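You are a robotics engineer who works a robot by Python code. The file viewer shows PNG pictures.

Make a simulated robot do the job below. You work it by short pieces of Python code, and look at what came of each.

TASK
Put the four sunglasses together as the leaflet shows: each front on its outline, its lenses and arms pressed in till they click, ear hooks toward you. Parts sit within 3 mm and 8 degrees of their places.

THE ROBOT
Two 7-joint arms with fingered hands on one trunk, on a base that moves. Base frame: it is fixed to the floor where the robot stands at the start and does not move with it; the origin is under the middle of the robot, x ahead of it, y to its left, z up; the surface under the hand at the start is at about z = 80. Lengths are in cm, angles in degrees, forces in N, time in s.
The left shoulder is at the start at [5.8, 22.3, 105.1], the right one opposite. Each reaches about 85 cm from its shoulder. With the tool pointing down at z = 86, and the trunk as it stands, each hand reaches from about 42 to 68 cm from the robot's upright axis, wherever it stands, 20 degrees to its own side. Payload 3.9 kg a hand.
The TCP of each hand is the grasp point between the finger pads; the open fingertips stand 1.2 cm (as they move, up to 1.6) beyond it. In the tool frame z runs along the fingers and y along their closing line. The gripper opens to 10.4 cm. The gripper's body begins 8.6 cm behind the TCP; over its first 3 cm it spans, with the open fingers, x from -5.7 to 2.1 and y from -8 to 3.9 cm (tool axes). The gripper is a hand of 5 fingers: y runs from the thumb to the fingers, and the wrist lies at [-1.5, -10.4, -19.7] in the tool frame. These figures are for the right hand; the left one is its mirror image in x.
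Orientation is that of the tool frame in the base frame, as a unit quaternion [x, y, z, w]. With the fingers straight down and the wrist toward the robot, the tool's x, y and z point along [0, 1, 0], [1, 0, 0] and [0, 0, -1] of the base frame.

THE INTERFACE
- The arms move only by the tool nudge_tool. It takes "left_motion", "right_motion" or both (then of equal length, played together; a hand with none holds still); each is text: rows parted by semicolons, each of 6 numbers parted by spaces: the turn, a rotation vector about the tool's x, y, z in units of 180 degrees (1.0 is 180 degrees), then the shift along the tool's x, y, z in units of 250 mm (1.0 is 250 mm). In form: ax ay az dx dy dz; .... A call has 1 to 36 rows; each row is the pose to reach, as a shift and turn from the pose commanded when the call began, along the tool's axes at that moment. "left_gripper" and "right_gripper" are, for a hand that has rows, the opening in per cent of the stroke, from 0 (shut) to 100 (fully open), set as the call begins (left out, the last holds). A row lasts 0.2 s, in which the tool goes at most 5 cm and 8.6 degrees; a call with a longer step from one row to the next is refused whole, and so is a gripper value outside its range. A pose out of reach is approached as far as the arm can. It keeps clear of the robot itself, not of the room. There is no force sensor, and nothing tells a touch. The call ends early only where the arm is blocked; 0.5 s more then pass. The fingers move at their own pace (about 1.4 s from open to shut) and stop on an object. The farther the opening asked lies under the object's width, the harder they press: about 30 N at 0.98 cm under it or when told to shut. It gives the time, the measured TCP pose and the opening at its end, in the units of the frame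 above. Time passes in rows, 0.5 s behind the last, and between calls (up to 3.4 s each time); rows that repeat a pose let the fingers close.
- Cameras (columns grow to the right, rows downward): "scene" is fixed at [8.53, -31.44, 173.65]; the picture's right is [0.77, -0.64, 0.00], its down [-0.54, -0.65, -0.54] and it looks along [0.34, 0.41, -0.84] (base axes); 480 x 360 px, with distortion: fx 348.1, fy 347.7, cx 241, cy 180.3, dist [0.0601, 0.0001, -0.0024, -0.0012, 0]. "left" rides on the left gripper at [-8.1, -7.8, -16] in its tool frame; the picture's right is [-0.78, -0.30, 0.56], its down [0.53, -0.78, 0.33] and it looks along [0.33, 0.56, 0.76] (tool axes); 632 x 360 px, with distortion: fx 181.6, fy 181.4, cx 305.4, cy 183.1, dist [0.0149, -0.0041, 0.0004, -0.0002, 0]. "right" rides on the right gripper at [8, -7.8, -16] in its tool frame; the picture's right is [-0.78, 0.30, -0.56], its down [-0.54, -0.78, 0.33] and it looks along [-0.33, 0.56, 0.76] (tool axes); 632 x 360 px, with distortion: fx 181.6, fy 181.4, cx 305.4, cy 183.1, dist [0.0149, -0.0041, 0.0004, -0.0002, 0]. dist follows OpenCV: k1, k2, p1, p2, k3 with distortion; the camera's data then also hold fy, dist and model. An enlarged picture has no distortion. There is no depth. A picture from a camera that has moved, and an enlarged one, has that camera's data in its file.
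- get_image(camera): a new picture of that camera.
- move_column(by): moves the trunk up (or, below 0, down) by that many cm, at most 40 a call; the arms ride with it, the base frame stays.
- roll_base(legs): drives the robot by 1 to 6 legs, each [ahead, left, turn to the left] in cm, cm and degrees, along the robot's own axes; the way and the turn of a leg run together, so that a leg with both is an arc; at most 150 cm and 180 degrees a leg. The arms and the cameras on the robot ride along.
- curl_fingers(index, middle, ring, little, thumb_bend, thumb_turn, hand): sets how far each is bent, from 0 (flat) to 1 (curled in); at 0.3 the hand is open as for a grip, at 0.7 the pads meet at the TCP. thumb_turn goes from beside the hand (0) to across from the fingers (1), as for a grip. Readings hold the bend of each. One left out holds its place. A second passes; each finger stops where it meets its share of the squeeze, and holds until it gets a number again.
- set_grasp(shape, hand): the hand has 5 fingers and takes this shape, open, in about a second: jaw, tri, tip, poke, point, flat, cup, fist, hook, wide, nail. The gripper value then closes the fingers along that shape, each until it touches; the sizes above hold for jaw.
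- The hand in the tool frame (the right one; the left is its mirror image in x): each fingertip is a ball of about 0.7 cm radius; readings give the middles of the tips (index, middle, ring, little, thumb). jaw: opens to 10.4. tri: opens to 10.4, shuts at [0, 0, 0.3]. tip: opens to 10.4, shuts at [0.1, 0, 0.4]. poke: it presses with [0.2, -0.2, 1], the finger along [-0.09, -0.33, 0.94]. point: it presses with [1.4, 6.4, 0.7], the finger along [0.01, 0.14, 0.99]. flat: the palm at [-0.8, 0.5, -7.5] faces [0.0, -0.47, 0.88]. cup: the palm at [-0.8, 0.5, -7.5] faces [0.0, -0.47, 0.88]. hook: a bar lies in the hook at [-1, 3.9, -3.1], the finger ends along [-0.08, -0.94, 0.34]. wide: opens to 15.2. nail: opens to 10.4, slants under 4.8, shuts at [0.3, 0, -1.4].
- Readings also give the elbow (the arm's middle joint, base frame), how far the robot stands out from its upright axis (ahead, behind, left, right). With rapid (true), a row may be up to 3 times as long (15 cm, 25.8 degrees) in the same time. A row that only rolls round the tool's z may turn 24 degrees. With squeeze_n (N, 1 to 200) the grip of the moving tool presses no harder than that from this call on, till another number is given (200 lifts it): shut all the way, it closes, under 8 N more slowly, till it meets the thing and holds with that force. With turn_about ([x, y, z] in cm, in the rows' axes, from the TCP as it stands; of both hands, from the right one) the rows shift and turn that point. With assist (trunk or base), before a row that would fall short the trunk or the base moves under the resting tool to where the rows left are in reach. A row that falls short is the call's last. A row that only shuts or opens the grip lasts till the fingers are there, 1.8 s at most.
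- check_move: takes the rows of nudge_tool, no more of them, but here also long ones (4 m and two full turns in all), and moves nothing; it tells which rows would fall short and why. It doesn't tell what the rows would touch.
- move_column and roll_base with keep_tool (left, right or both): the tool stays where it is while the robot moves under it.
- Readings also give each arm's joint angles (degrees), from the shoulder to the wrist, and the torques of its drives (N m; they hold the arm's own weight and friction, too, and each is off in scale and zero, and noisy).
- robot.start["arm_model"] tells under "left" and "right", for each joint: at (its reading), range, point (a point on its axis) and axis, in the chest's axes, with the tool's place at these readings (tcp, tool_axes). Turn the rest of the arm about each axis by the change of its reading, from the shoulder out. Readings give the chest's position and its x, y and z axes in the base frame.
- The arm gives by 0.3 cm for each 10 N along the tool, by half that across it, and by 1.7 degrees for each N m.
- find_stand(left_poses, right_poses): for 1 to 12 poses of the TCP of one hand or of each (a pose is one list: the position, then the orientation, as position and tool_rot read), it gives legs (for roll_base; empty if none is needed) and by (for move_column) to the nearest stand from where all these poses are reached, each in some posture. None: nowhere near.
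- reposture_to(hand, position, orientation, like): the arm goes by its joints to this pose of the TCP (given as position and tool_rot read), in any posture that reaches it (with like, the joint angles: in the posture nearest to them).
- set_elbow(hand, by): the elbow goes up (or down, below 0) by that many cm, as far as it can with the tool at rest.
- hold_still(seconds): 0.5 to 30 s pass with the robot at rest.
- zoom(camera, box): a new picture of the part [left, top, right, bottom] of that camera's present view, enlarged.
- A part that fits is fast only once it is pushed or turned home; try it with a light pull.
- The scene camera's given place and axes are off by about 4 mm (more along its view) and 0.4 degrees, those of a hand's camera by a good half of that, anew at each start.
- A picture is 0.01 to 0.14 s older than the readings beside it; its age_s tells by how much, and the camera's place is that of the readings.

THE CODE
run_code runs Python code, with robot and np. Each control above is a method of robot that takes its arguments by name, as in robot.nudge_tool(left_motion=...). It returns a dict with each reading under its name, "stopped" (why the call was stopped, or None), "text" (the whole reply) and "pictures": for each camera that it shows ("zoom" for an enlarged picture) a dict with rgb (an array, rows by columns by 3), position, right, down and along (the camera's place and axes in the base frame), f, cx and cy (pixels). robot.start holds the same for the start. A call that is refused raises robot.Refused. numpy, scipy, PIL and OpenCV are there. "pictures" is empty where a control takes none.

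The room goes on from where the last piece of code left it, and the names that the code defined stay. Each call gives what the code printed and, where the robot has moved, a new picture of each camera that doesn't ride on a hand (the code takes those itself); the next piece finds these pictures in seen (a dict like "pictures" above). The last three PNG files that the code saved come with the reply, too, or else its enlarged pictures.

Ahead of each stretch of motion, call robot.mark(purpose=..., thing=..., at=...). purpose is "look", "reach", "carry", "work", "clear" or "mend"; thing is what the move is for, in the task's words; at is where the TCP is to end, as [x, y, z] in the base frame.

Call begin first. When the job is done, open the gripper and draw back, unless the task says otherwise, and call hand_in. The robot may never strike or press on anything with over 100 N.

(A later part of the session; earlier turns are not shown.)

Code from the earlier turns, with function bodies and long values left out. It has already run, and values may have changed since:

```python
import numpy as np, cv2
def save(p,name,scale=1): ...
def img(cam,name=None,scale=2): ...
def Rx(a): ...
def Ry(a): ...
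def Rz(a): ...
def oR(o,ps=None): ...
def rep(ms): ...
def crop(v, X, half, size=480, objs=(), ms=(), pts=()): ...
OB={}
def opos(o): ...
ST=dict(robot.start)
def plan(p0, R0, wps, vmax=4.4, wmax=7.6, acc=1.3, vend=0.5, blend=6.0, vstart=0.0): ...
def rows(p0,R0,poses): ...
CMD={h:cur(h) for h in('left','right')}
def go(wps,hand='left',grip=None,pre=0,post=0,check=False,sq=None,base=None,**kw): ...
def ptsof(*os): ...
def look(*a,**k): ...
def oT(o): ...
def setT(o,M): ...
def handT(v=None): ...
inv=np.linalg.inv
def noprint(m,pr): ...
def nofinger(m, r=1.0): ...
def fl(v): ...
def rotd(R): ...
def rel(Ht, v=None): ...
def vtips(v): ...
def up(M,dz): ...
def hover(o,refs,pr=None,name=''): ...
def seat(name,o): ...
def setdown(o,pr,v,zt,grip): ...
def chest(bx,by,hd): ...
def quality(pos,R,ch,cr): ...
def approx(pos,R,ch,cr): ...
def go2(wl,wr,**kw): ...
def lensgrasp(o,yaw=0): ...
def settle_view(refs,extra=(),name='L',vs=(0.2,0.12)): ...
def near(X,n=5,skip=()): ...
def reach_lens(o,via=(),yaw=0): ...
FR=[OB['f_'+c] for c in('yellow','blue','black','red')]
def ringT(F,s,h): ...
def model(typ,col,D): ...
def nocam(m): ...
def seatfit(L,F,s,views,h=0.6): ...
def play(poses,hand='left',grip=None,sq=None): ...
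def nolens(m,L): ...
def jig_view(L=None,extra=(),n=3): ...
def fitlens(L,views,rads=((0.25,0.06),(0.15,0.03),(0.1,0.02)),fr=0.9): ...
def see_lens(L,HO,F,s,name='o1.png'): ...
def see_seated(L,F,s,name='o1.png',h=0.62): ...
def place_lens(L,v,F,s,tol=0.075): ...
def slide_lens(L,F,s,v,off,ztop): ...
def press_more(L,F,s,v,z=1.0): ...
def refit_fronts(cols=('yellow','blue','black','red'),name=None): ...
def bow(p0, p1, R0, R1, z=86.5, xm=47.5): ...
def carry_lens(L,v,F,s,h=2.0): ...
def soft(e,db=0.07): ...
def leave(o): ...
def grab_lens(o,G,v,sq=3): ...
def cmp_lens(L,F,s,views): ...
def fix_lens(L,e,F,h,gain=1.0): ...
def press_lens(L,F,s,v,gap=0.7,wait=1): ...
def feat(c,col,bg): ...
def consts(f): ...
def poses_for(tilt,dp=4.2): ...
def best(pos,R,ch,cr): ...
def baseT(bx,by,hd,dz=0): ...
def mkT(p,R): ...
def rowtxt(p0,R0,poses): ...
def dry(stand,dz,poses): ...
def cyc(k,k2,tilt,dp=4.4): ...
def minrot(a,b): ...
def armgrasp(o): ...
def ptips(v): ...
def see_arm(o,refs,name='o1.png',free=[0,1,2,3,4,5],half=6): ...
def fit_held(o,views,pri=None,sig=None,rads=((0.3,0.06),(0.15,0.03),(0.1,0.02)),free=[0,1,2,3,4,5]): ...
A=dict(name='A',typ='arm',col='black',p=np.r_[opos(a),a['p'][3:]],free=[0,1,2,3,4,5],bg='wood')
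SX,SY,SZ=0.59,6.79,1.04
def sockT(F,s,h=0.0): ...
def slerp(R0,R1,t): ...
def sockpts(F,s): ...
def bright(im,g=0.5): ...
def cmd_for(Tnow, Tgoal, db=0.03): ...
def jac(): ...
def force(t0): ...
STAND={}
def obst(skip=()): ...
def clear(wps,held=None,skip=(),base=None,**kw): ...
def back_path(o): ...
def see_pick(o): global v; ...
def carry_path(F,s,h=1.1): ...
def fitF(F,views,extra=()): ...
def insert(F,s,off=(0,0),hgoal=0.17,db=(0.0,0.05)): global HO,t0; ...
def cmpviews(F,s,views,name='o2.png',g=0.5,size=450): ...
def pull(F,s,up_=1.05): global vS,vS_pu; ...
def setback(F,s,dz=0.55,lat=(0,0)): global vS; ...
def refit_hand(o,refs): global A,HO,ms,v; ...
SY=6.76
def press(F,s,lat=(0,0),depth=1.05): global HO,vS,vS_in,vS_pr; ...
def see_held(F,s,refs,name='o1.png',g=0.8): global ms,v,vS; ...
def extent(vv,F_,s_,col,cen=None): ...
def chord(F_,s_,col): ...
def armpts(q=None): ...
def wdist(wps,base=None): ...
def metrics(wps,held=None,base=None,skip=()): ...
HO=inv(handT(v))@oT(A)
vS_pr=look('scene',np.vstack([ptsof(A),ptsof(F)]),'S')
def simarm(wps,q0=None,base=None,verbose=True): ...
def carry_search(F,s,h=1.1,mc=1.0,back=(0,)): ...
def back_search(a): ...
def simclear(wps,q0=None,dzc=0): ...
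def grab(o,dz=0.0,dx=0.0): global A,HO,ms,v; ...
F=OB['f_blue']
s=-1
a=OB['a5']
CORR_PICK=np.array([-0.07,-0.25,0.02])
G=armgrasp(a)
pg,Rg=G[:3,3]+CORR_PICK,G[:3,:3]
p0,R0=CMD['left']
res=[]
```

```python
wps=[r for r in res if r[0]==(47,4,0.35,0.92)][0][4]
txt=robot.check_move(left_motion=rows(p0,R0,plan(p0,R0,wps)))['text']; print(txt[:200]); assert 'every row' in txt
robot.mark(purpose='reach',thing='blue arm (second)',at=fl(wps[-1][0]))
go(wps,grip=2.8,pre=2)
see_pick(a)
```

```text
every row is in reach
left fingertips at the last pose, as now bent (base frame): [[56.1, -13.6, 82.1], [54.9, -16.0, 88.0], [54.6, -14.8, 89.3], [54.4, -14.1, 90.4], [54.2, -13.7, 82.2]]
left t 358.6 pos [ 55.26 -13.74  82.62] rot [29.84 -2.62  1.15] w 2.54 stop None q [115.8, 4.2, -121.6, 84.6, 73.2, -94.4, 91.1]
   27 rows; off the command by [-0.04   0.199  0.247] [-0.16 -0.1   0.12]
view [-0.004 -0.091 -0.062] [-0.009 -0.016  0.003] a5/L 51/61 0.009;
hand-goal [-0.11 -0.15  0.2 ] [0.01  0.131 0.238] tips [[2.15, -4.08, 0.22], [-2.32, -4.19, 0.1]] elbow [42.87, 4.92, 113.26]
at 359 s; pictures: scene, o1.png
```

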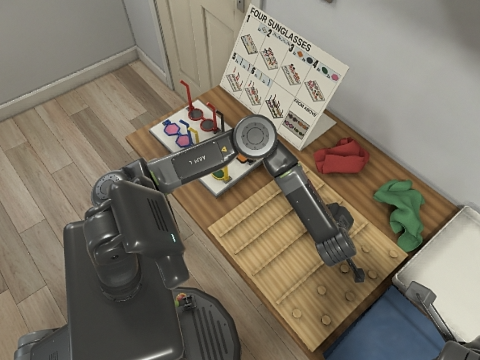

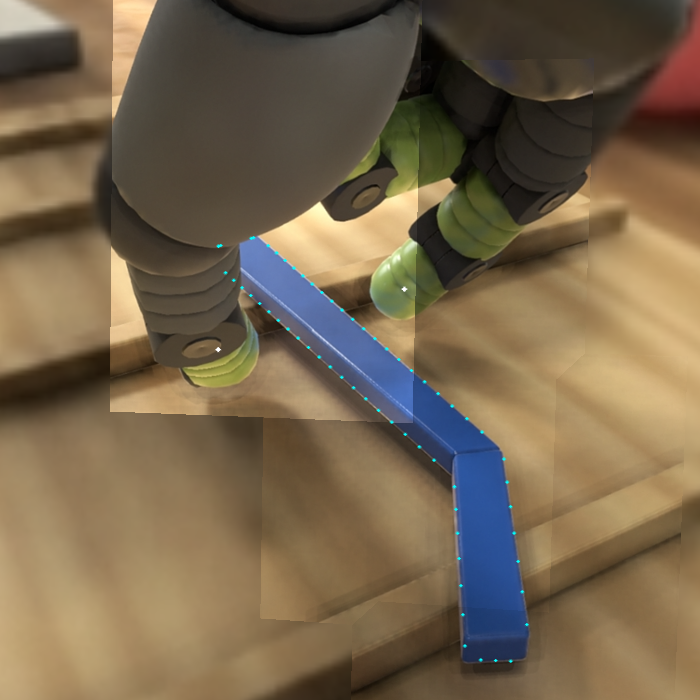

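```python
grab(a,dz=-0.12,dx=0.06); print(ST['left_fingertips'],ST['left_gripper_width'])
F=OB['f_blue']; s=1; SH=armpts()[0][1]
vS=look('scene',ptsof(F),'S'); fitF(F,[vS]); STAND['b1']=sockT(F,-1,0.1)
save(bright(crop(vS,sockT(F,1)[:3,3],1.8,size=560,objs=[F],pts=sockpts(F,1)),0.7),'o2.png')
```

```text
left t 360.3 pos [ 55.31 -13.76  82.46] rot [29.84 -2.62  1.15] w 0.31 stop None q [115.7, 4.2, -121.7, 84.5, 73.0, -94.3, 91.1]
   6 rows; off the command by [-0.05   0.179  0.207] [-0.16 -0.1   0.12] torques [14.9, 1.81, 6.6, -2.51, -0.52, -0.31, 0.05]
A/L 38/61 0.008; [ 0.06  0.01 -0.01  0.54  1.95 -0.73] tips [[0.91, -4.18, -0.04], [-1.21, -4.25, 0.04]]
[[-0.14, 0.97, 0.51], [0.85, -0.34, -5.32], [2.45, -0.81, -6.07], [3.55, -0.77, -6.73], [-0.03, -1.13, 0.29]] 0.31
front f_blue/S 52/64 0.019; [ 0.071 -0.026 -0.001] [41.76 41.14 81.8 ] 2.44
at 360 s; pictures: scene, o1.png, o2.png
```

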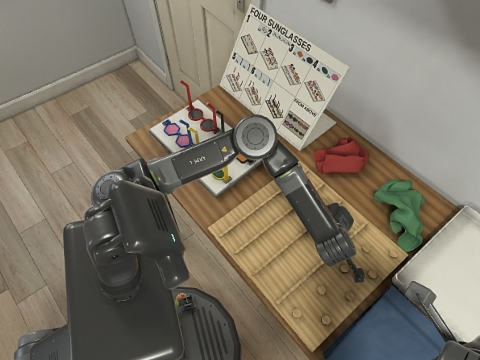

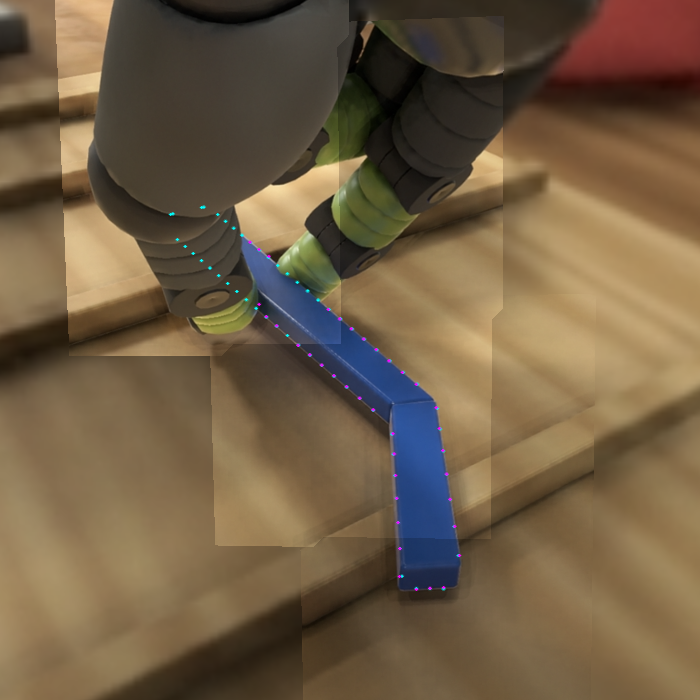

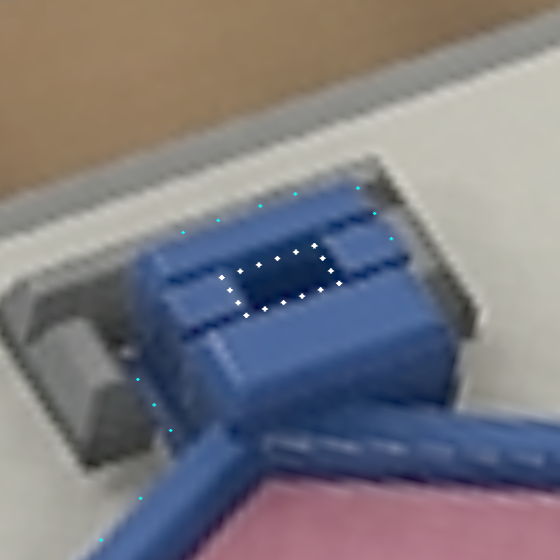

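```python
CORR_PLACE=np.array([0.05,-0.27,-0.08])
p0,R0=CMD['left']; Ht=sockT(F,s,1.1)@inv(HO); pg,Rg=Ht[:3,3]+CORR_PLACE,Ht[:3,:3]; res=[]
for xm in (47,49):
  for t in (0.35,0.45):
    for t2 in (0.8,0.9):
        w=[(p0+[0,0,3.5],None,2.2),(np.array([xm,9,104]),slerp(R0,Rg,t)),(np.array([pg[0]-0.3,40.5,104.7]),slerp(R0,Rg,t2)),(pg+[-0.6,0,5],Rg),(pg,Rg,1.8)]
        cl,low,wd=metrics(w,HO)
        txt=robot.check_move(left_motion=rows(p0,R0,plan(p0,R0,w)))['text']
        res.append(((xm,t,t2),float(round(cl.min(),1)),float(round(wd.min(),1)),simclear(w),txt[:21],w)); print(res[-1][:5])
q=simarm(res[-1][5])
```

```text
((47, 0.35, 0.8), 3.6, 28.0, (12.7, 20.7, 24), 'every row is in reach')
((47, 0.35, 0.9), 3.6, 28.0, (12.7, 20.7, 24), 'every row is in reach')
((47, 0.45, 0.8), 3.6, 27.8, (12.7, 20.9, 24), 'every row is in reach')
((47, 0.45, 0.9), 3.5, 27.7, (12.7, 21.0, 24), 'every row is in reach')
((49, 0.35, 0.8), 3.6, 29.2, (12.7, 20.7, 24), 'every row is in reach')
((49, 0.35, 0.9), 3.6, 29.2, (12.7, 20.8, 24), 'every row is in reach')
((49, 0.45, 0.8), 3.6, 29.1, (12.7, 20.9, 24), 'every row is in reach')
((49, 0.45, 0.9), 3.6, 29.1, (12.7, 21.0, 24), 'every row is in reach')
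elbow [(43, 5, 113), (43, 5, 115), (43, 8, 116), (43, 13, 118), (42, 19, 119), (41, 24, 120), (39, 30, 119), (36, 35, 118), (33, 40, 115), (30, 44, 111), (26, 46, 106), (23, 47, 101), (20, 47, 97), (19, 46, 94), (17, 46, 92), (17, 45, 91), (16, 45, 90), (15, 44, 88), (15, 43, 87), (15, 43, 87), (14, 43, 86), (14, 42, 86), (14, 42, 85), (14, 42, 85)]
arm clear [12.7 13.2 13.5 13.8 14.8 15.9 15.8 15.1 14.  13.4 13.7 13.7 14.  14.9 16.1 17.5 18.8 19.8 20.5 20.8 20.9 21.1 21.1 21. ]
end q [ 166.6  135.9  -91.8   76.4   98.2 -106.     5.4] err 0.02
at 360 s; pictures: scene
```

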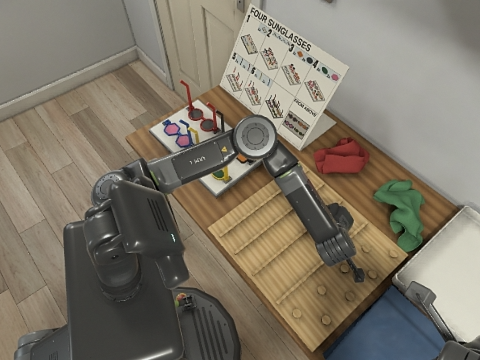

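```python
wps=res[-2][5]
robot.mark(purpose='carry',thing='blue arm (second)',at=fl((sockT(F,s,0.12)@inv(HO))[:3,3]))
go(wps); print(ST['left_elbow'],ST['left_fingertips'])
t0=np.array(ST['left_joint torques'])
img('left','l.png',1)
vS=look('scene',ptsof(*FR),'S')
for f_ in FR: fitF(f_,[vS])
refs=FR
E=see_held(F,s,refs,g=0.7)
```

```text
left t 366.1 pos [42.09 48.12 88.28] rot [-60.42  -2.29   7.22] w 0.37 stop None q [148.6, 135.0, -96.2, 77.1, 114.0, -92.9, 2.0]
   24 rows; off the command by [0.091 0.076 0.083] [0.05 0.17 0.06]
[9.09, 44.01, 88.74] [[-0.18, 0.89, 0.39], [0.86, -0.16, -5.92], [2.51, -0.47, -6.6], [3.7, -0.48, -7.08], [-0.22, -1.14, 0.32]]
front f_yellow/S 56/60 0.013; [ 0.001 -0.003 -0.027] [42.56 23.49 81.8 ] 2.32
front f_blue/S 57/64 0.024; [0.013 0.025 0.225] [41.77 41.17 81.8 ] 2.66
front f_black/S 60/66 0.022; [-0.001 -0.002  0.005] [53.03 24.01 81.8 ] 2.54
front f_red/S 54/67 0.015; [ 0.01  -0.005 -0.159] [52.2  41.58 81.8 ] 2.78
view [0.062 0.191 0.064] [-0.056 -0.134 -0.099] f_yellow/L 39/60 0.016; f_blue/L 39/64 0.021; f_black/L 51/66 0.026; f_red/L 34/67 0.015;
A/L 18/61 0.048; A/S 8/61 0.016; fit-hand [-0.21  0.09  0.03 -0.61  3.16  0.73]
in front [0.   0.03 1.22] [-0.468  3.282  0.398]
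at 366 s; pictures: scene, l.png, o1.png
```

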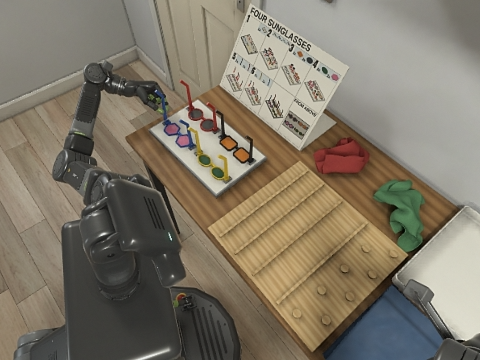

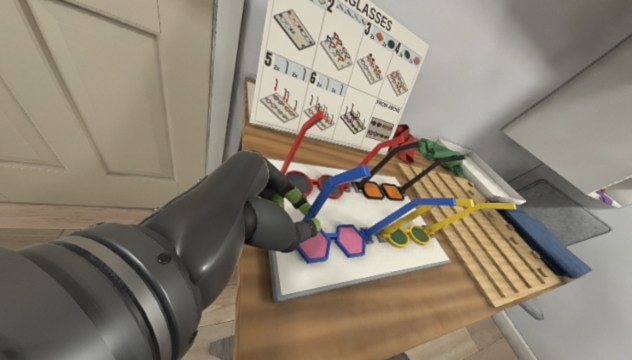

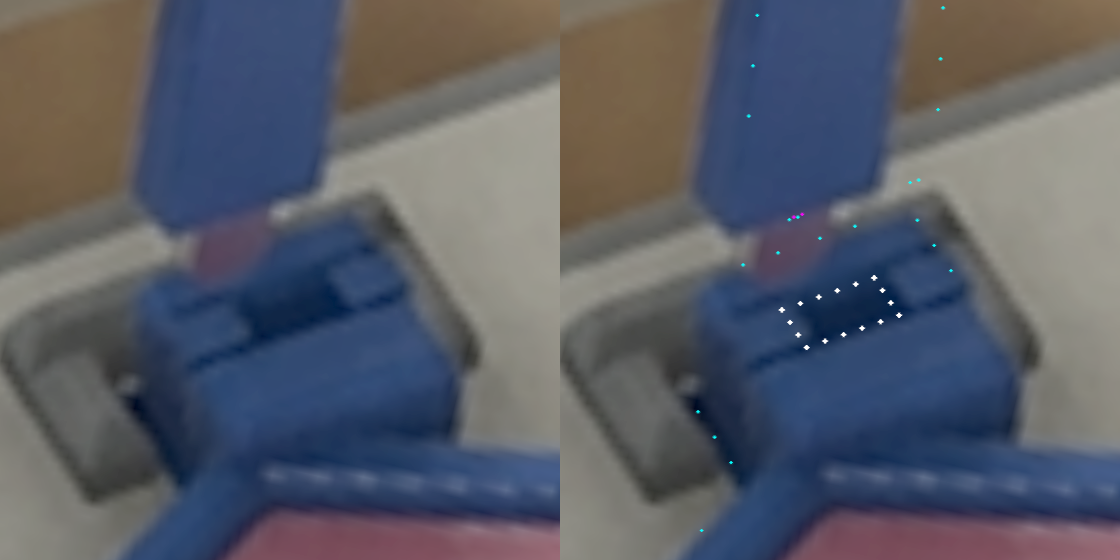

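```python
def spin(A,deg):
    c=opos(A)+oR(A)@[0,-4.2,0]; M=mkT(c,Rz(2.6)@Ry(deg)@Rz(-2.6))@mkT(-c,np.eye(3)); setT(A,M@oT(A))
spin(A,4.0); A.pop('pri',None)
vS=look('scene',np.vstack([ptsof(A),ptsof(F)]),'S')
v=settle_view(refs,extra=[ptsof(A)])
ms=fit_held(A,[v,vS],sig=[0.4,0.3,0.15,4,5,4],rads=((0.5,0.2),(0.35,0.1),(0.2,0.05),(0.12,0.03),(0.1,0.02)))
E=inv(oT(F))@oT(A); print(rep(ms))
print('in front',np.round(E[:3,3]-[SX,s*SY,SZ],2), rotd(E[:3,:3]@Rx(90)))
print(np.round((ptips(v)-opos(A))@oR(A),2))
save(np.hstack([crop(v,opos(A)+[0,0,8],6.5,size=700,objs=[A],ms=ms[:1],pts=ptips(v)),bright(crop(vS,opos(A)+[0,0,6],6,size=700,objs=[A],ms=ms[1:],pts=ptips(v)),0.7)]),'o2.png')
c=sockT(F,s)[:3,3]
save(bright(crop(vS,c+[0,0,0.3],1.8,size=560,objs=[A,F],ms=ms[1:],pts=sockpts(F,s)),0.7),'o1.png')
```

```text
view [0.073 0.187 0.064] [-0.048 -0.136 -0.101] f_yellow/L 40/60 0.017; f_blue/L 39/64 0.021; f_black/L 51/66 0.026; f_red/L 34/67 0.016;
A/L 35/61 0.011; A/S 19/61 0.005;
in front [-0.41 -0.05  1.38] [-0.186  7.241  3.853]
[[ 0.93 -4.24 -0.09]
 [-1.1  -4.11 -0.06]]
at 366 s; pictures: o2.png, o1.png
```

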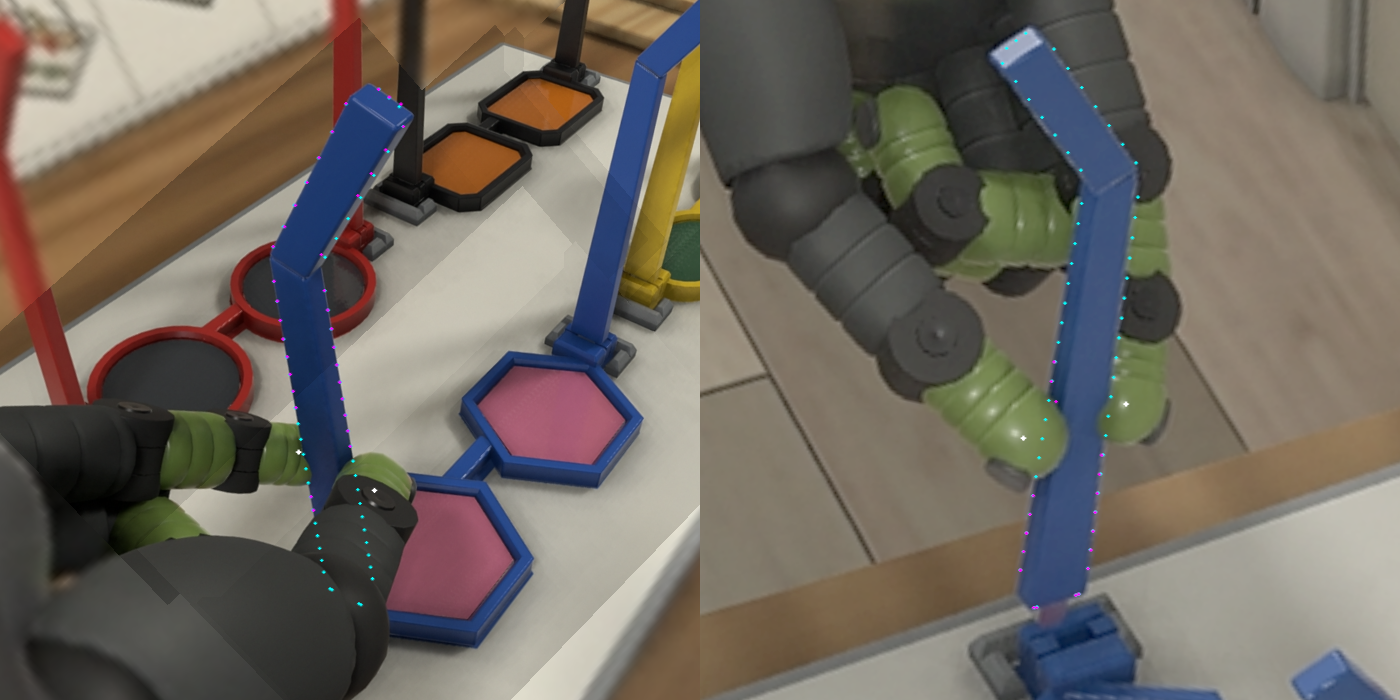

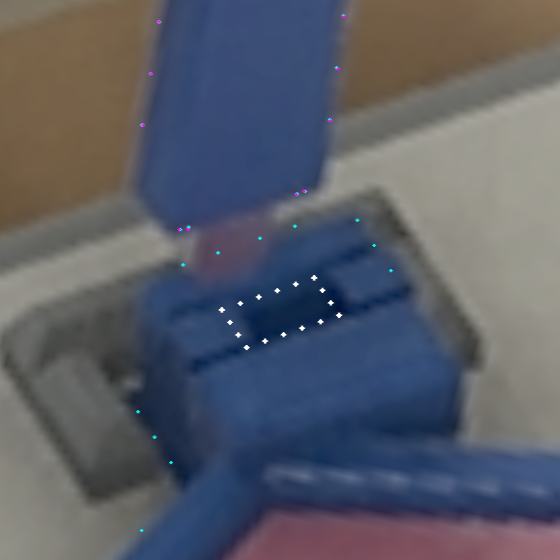

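```python
HO=inv(handT(v))@oT(A)
Tg=sockT(F,s,0.9); Tg[:3,3]+=oR(F)@[0.07,0.0,0]
x=cmd_for(oT(A),Tg); p0,R0=CMD['left']; print(x[0]-p0)
poses=[(p0+(x[0]-p0)*t+[0,0,0.0],slerp(R0,x[1],t)) for t in (0.5,1.0)]
txt=robot.check_move(left_motion=rows(p0,R0,poses))['text']; print(txt[:100]); assert 'every row' in txt
play(poses)
t0=np.array(ST['left_joint torques'])
E=see_held(F,s,refs,g=0.7)
```

```text
[-0.019  0.027 -0.463]
every row is in reach
left fingertips at the last pose, as now bent (base frame): [[42.8, 47.9, 87.8
left t 366.9 pos [42.08 48.13 87.74] rot [-60.22  -6.88  -0.08] w 0.37 stop None q [149.4, 134.9, -98.1, 73.5, 118.6, -93.1, -7.7]
   2 rows; off the command by [0.1   0.059 0.006] [0.14 0.12 0.11] torques [-1.32, -17.15, 7.08, 3.77, 1.19, 0.42, -0.05]
view [0.017 0.26  0.015] [-0.023 -0.097  0.022] f_yellow/L 38/60 0.012; f_blue/L 36/64 0.015; f_black/L 51/66 0.026; f_red/L 30/67 0.022;
A/L 36/61 0.012; A/S 24/61 0.005; fit-hand [ 0.09  0.    0.   -0.03 -1.1  -0.05]
in front [0.11 0.07 0.75] [-0.077 -1.039  0.039]
at 367 s; pictures: scene, o1.png
```

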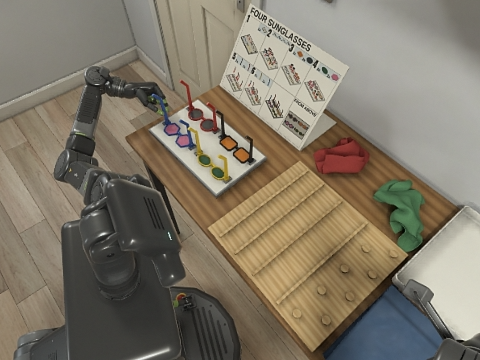

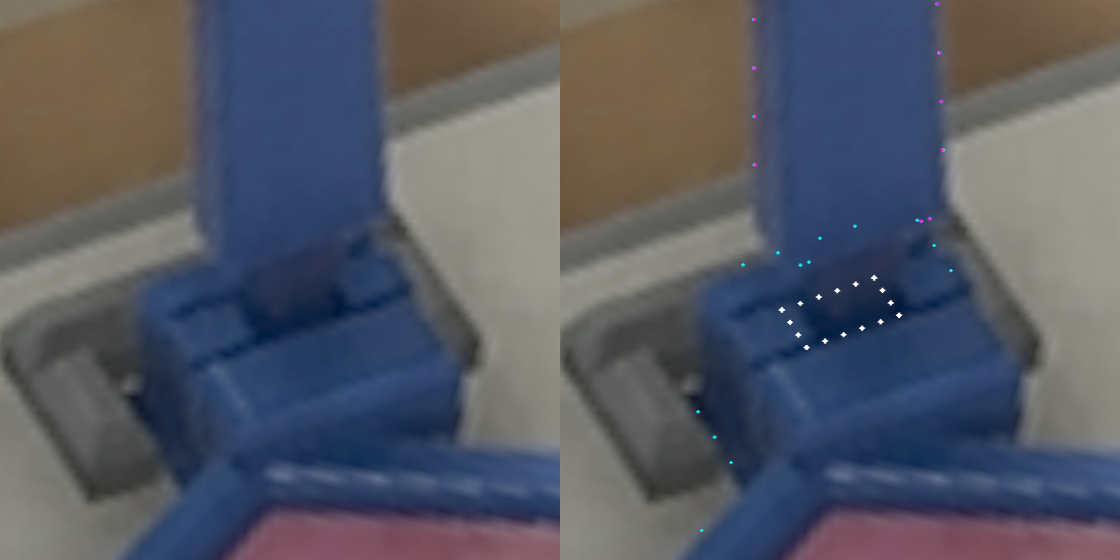

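```python
HO=inv(handT(v))@oT(A); p0,R0=CMD['left']
robot.mark(purpose='work',thing='blue arm: peg into socket',at=fl(p0+[0,0,-0.58]))
play([(p0+[0,-0.03,-0.28],R0),(p0+[0,-0.03,-0.58],R0)])
t0=np.array(ST['left_joint torques'])
E=see_held(F,s,refs,g=0.7)
```

```text
left t 367.6 pos [42.   48.27 87.34] rot [-60.22  -6.88  -0.08] w 0.35 stop None q [149.7, 135.1, -98.6, 72.8, 118.5, -93.2, -8.5]
   2 rows; off the command by [0.02  0.229 0.186] [0.14 0.12 0.11] torques [-1.54, -17.03, 6.88, 3.55, 1.08, 0.45, -0.03]
view [ 0.094  0.204 -0.065] [-0.017 -0.068  0.009] f_yellow/L 38/60 0.012; f_blue/L 35/64 0.014; f_black/L 49/66 0.029; f_red/L 30/67 0.019;
A/L 35/61 0.012; A/S 24/61 0.010; fit-hand [ 0.02 -0.12  0.01 -1.97 -0.21 -0.32]
in front [0.11 0.04 0.27] [-2.067 -1.132 -0.251]
at 368 s; pictures: scene, o1.png
```

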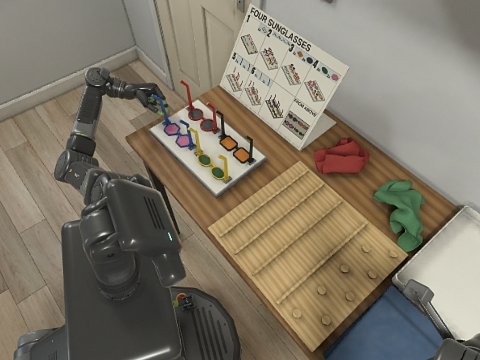

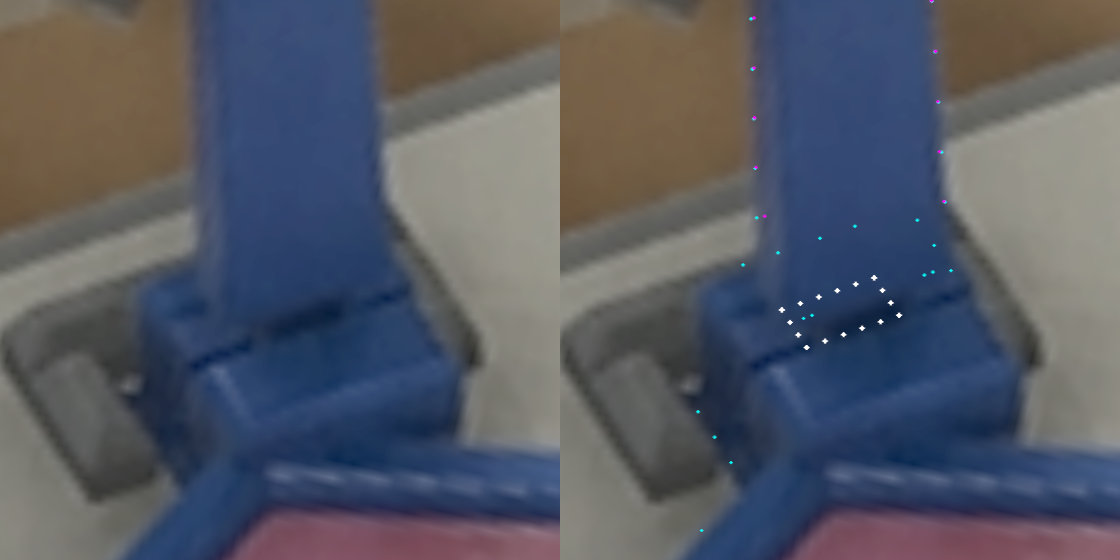

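```python
press(F,s,lat=(0.0,-0.12),depth=1.35); cmpviews(F,s,[vS_in,vS_pr],g=0.7)
```

```text
left t 369.0 pos [42.   48.16 86.67] rot [-60.5   -7.31  -0.42] w 0.31 stop None q [146.9, 135.0, -100.6, 72.3, 122.0, -90.6, -11.0]
   5 rows; off the command by [0.02  0.239 0.866] [-0.13 -0.4   0.02] torques [-3.18, -9.35, 0.84, 1.73, -1.59, -0.4, -0.41]
force [ -1.8  -2.2 -15.8]
at 369 s; pictures: scene, o2.png
```

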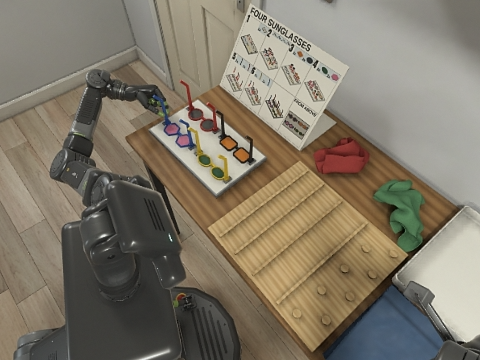

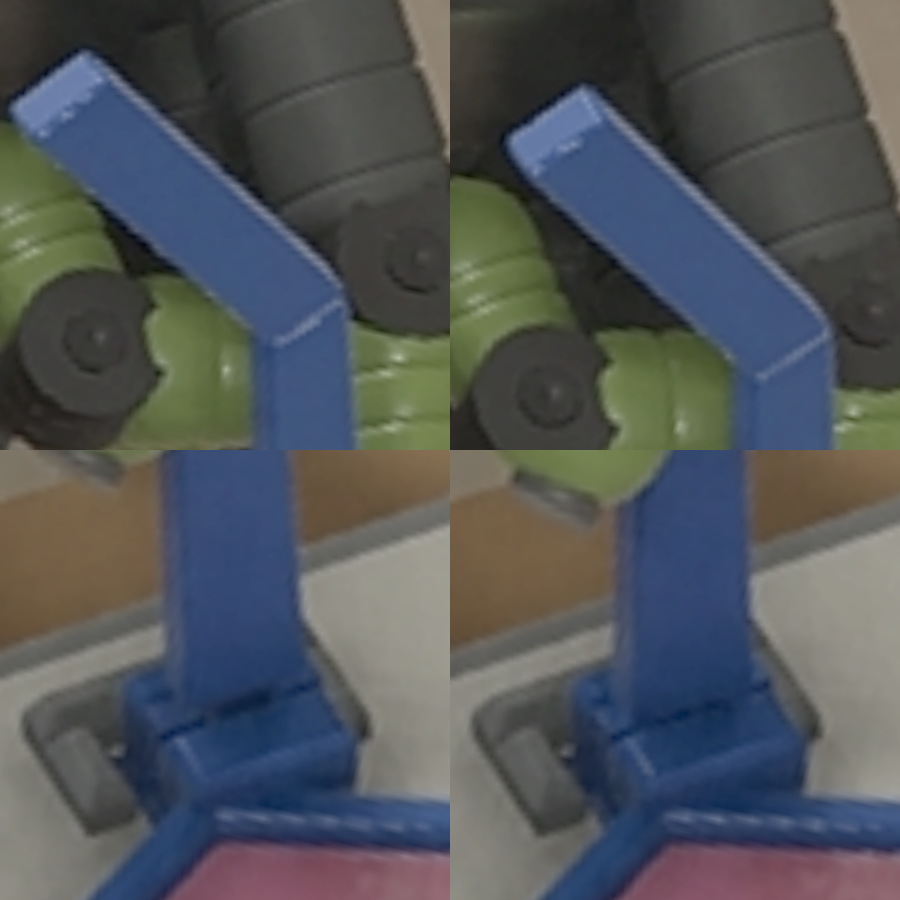

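```python
pull(F,s,up_=1.33)
```

```text
left t 370.1 pos [41.83 48.19 87.41] rot [-60.29  -6.79  -0.08] w 0.22 stop None q [146.0, 135.0, -99.5, 73.8, 121.9, -90.6, -9.3]
   3 rows; off the command by [-0.15   0.269  0.276] [0.07 0.19 0.07] torques [-1.74, -16.7, 7.74, 3.58, 1.3, 0.67, 0.02]
force [-0.7  1.7  1.6]
at 370 s; pictures: scene, o1.png
```

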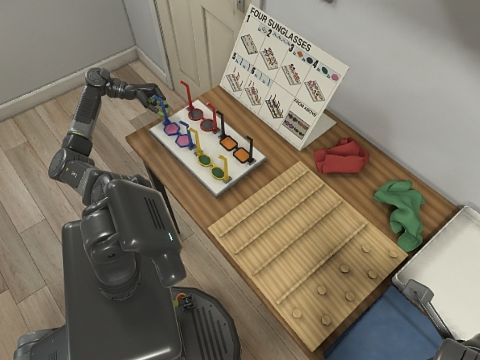

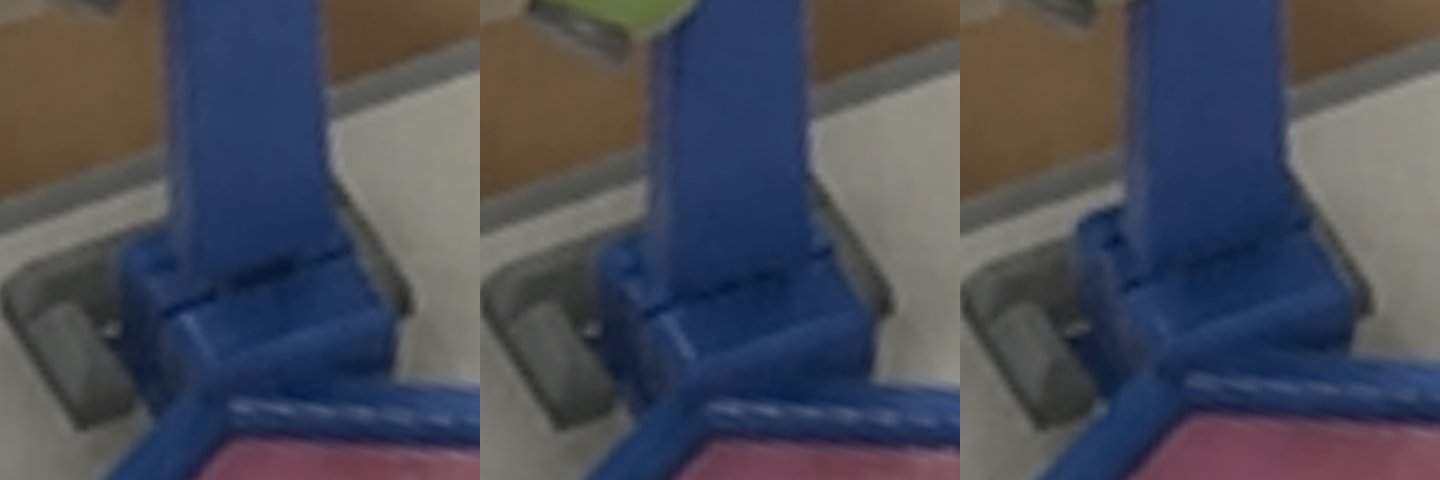

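```python
setback(F,s,dz=0.47,lat=(-0.06,0))
STAND['b2']=sockT(F,s,0.1)
p0,R0=CMD['left']
wps=[(p0+[0,2.8,1.5],R0,2.5),(p0+[-3,8,10],R0)]
clear(wps); simarm(wps); go(wps,check=True)
```

```text
left t 370.8 pos [41.95 48.06 86.98] rot [-60.33  -6.97   0.  ] w 0.22 stop None q [146.2, 135.2, -99.9, 73.5, 121.9, -90.5, -9.8]
   2 rows; off the command by [0.03  0.139 0.316] [0.03 0.08 0.22] torques [-1.89, -14.71, 5.58, 2.87, 0.63, 0.07, -0.14]
force [-2.   0.2 -3. ]
clear [0.7 0.9 1.8 3.  4.4 5.6 6.4]
low [83.7 84.3 85.5 87.6 90.1 91.9 93.1]
elbow [(9, 45, 89), (10, 45, 90), (10, 46, 92), (11, 47, 93), (11, 47, 95), (12, 48, 96), (12, 48, 96)]
arm clear [14.8 15.5 16.5 17.7 18.5 19.  19.2]
end q [ 134.7  121.3  -80.8   51.   123.7 -105.5  -10.6] err 0.01
7 rows: every row is in reach
left fingertips at the last pose, as now bent (base frame): [[39.8, 55.7, 96.8], [38.1, 61.6, 99.0], [37.8, 63.0, 97.8], [37.9, 64.1, 97.0], [37.9, 55.7, 96.6]]
at 371 s; pictures: scene, o1.png
```

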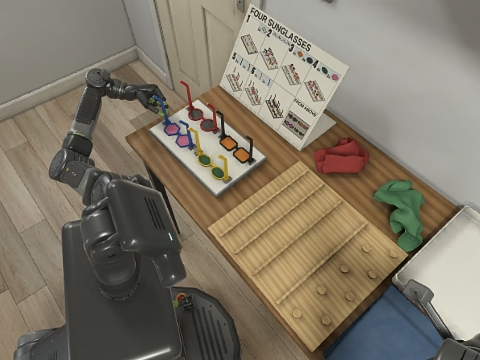

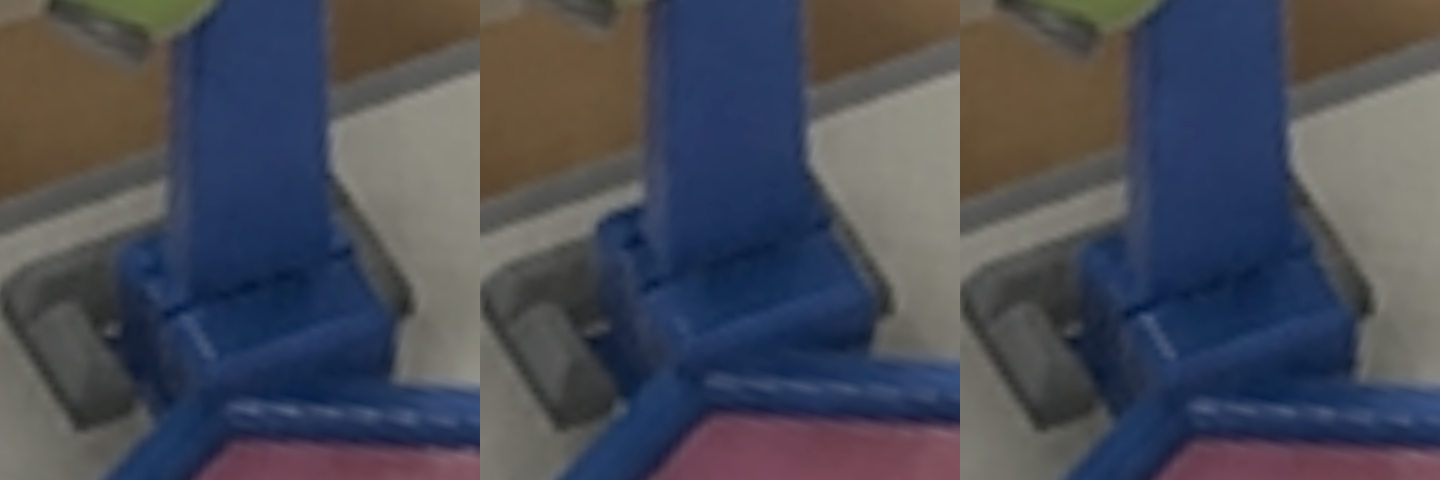

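```python
print([(k,o['typ']) for k,o in OB.items() if o['typ'] not in ('arm','lens')])
vS=look('scene',ptsof(*FR),'S')
for f_ in FR: fitF(f_,[vS])
for k,o in OB.items():
    if o['typ'] not in ('arm','lens','front2','front'): print(k,o['col'],np.round(opos(o),2),np.round(o['p'][5],2))
```

```text
[('f_blue', 'front2'), ('f_red', 'front2'), ('f_yellow', 'front2'), ('f_black', 'front2'), ('p_black', 'print'), ('p_yellow', 'print'), ('p_red', 'print'), ('p_blue', 'print')]
front f_yellow/S 56/60 0.012; [ 0.    -0.     0.012] [42.56 23.49 81.8 ] 2.34
front f_blue/S 55/64 0.024; [0.021 0.011 0.293] [41.8  41.18 81.8 ] 2.96
front f_black/S 60/66 0.023; [ 0.    -0.     0.003] [53.03 24.01 81.8 ] 2.55
front f_red/S 53/67 0.014; [ 0.005 -0.004  0.034] [52.2  41.58 81.8 ] 2.81
p_black black [52.97 23.99 81.8 ] 2.6
p_yellow yellow [42.54 23.51 81.8 ] 2.66
p_red red [52.16 41.65 81.8 ] 2.65
p_blue blue [41.73 41.17 81.8 ] 2.67
at 371 s; pictures: 2352_zoom.png, 2353_zoom.png
```

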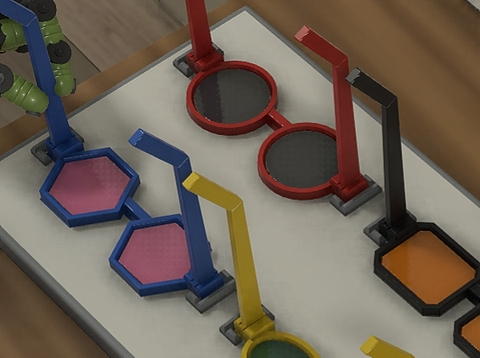

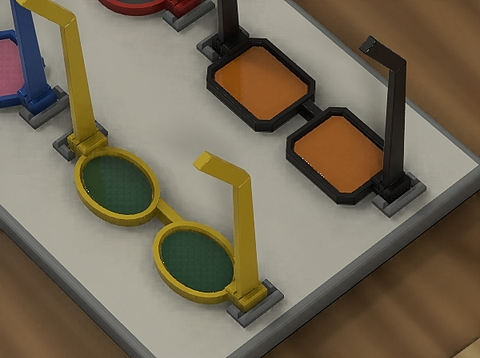

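```python
wps=[(p0+[0,2.8,1.5],R0,2.5),(p0+[-4,9,11],R0)]
txt=robot.check_move(left_motion=rows(p0,R0,plan(p0,R0,wps)))['text']; print(txt[:60]); assert 'every row' in txt
robot.mark(purpose='clear',thing='finished sunglasses',at=fl(wps[-1][0]))
go(wps,grip=10.4,pre=1)
ALL=[]
for key,Fn,s_ in [('k1','f_black',-1),('k2','f_black',1),('r1','f_red',-1),('r2','f_red',1),('y1','f_yellow',-1),('y2','f_yellow',1),('b1','f_blue',-1),('b2','f_blue',1)]:
    o=dict(name=key,typ='arm',col=OB[Fn]['col'],p=np.zeros(6),free=[0,1,2,3,4,5],bg='white',R0=Rx(-90)); setT(o,sockT(OB[Fn],s_,0.1)); ALL.append((o,OB[Fn],s_))
pts=np.vstack([ptsof(*FR)]+[ptsof(o) for o,_,_ in ALL])
vS=look('scene',pts,'S')
for f_ in FR: fitF(f_,[vS])
v=settle_view(FR,extra=[pts])
for o,F_,s_ in ALL:
    setT(o,sockT(F_,s_,0.1))
    m_=fit_held(o,[vS,v],sig=[0.15,0.15,0.15,2,2,3],rads=((0.25,0.08),(0.15,0.03),(0.1,0.02)))
    E=inv(oT(F_))@oT(o); print(rep(m_),np.round(E[:3,3]-[SX,s_*SY,SZ],2), np.round(rotd(E[:3,:3]@Rx(90)),1))
save(crop(vS,np.array([47.5,33,87]),21,size=1100),'o1.png')
save(crop(v,np.array([47.5,35,87]),20,size=1100),'o2.png')
```

```text
every row is in reach
left fingertips at the last pose, as n
left t 377.8 pos [37.85 56.99 98.08] rot [-60.15  -6.8   -0.08] w 9.76 stop None q [130.7, 119.7, -75.9, 46.7, 123.6, -108.5, -11.4]
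   8 rows; off the command by [-0.07   0.069  0.416] [0.21 0.19 0.08]
front f_yellow/S 56/60 0.015; [-0.004  0.     0.045] [42.55 23.49 81.8 ] 2.38
front f_blue/S 52/64 0.022; [-0.043 -0.055 -0.234] [41.75 41.13 81.8 ] 2.72
front f_black/S 60/66 0.021; [-0.011 -0.003  0.067] [53.02 24.   81.8 ] 2.61
front f_red/S 54/67 0.015; [-0.023  0.007 -0.069] [52.18 41.58 81.8 ] 2.74
view [ 0.069  0.265 -0.071] [0.007 0.016 0.001] f_yellow/L 41/60 0.016; f_blue/L 49/64 0.024; f_black/L 51/66 0.024; f_red/L 58/67 0.022;
k1/S 52/61 0.007; k1/L 49/61 0.005; [-0.01 -0.    0.07] [ 0.  -0.   0.5]
k2/S 51/61 0.005; k2/L 53/61 0.006; [0.03 0.05 0.08] [-0.1 -0.1 -1.4]
r1/S 49/61 0.012; r1/L 54/61 0.007; [-0.01 -0.01  0.04] [ 0.   0.1 -3.8]
r2/S 58/61 0.005; r2/L 46/61 0.004; [0.02 0.01 0.08] [ 0.  -0.1 -2.5]
y1/S 48/61 0.010; y1/L 57/61 0.017; [-0.01 -0.03  0.11] [-0.1 -0.1 -1.8]
y2/S 57/61 0.016; y2/L 48/61 0.019; [-0.02 -0.    0.09] [-0.  -0.   0.1]
b1/S 50/61 0.017; b1/L 57/61 0.022; [-0.07 -0.06  0.09] [-0.1 -0.   0.2]
b2/S 57/61 0.015; b2/L 51/61 0.015; [ 0.02 -0.01  0.05] [-0.  0. -3.]
at 379 s; pictures: scene, o1.png, o2.png
```

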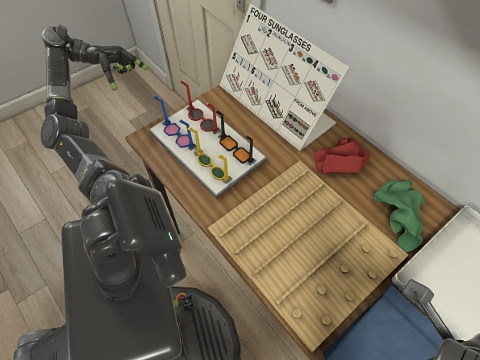

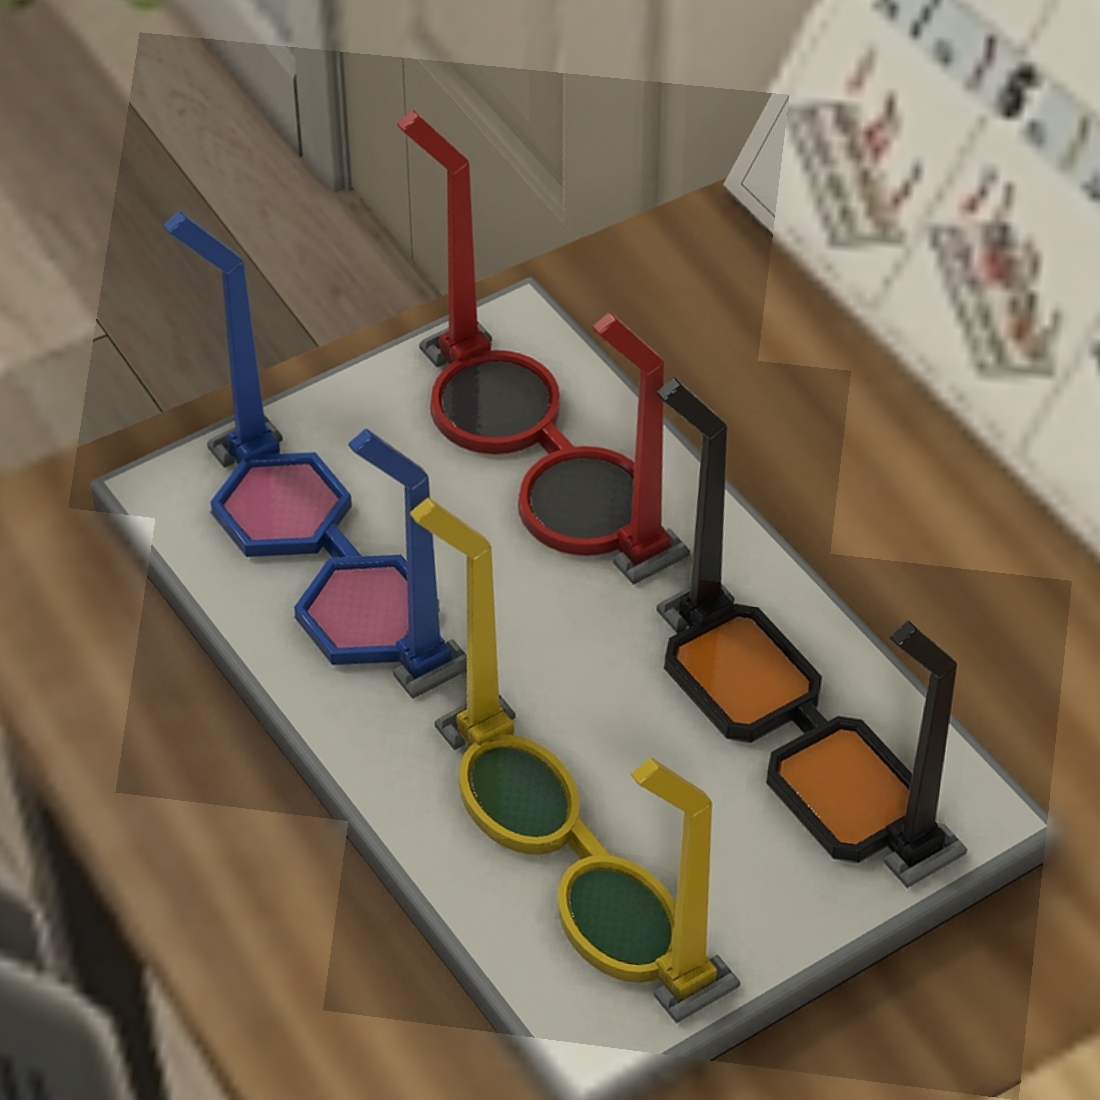

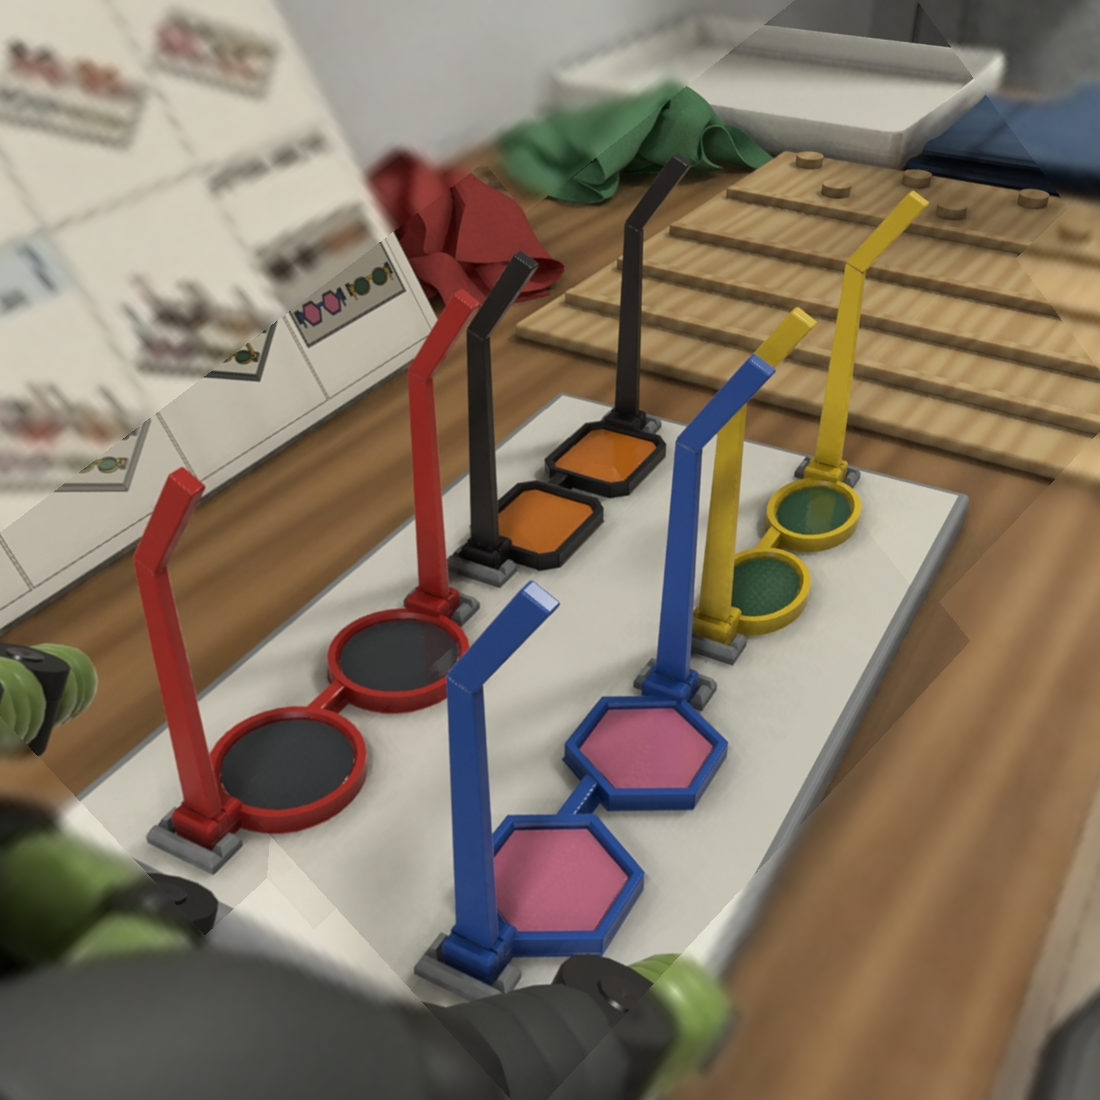

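```python
w=look('scene',np.array([[69.5,10,81],[69.5,32,81],[73,10,95],[73,32,95]]),'S')
save(crop(w,np.array([71.5,20.5,88]),13,size=1100),'o1.png')
print(ST['left_gripper_width'],ST['right_gripper_width'],ST['left_position'],ST['right_position'])
```

```text
9.76 10.37 [37.85, 56.99, 98.08] [38.64, -47.69, 111.17]
at 381 s; pictures: o1.png
```

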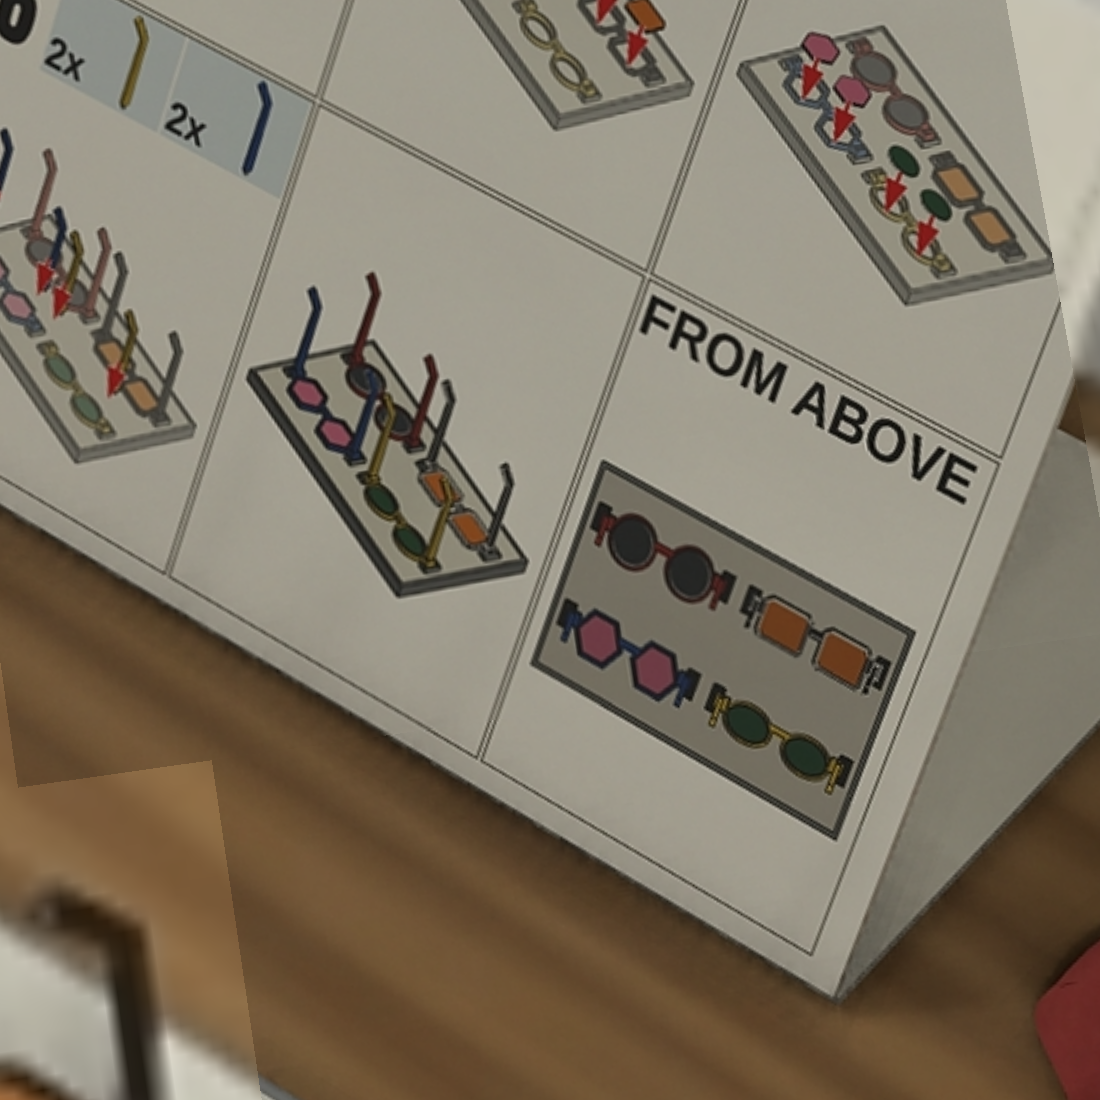

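Request:
hand_in()

```text
Handed in.
```

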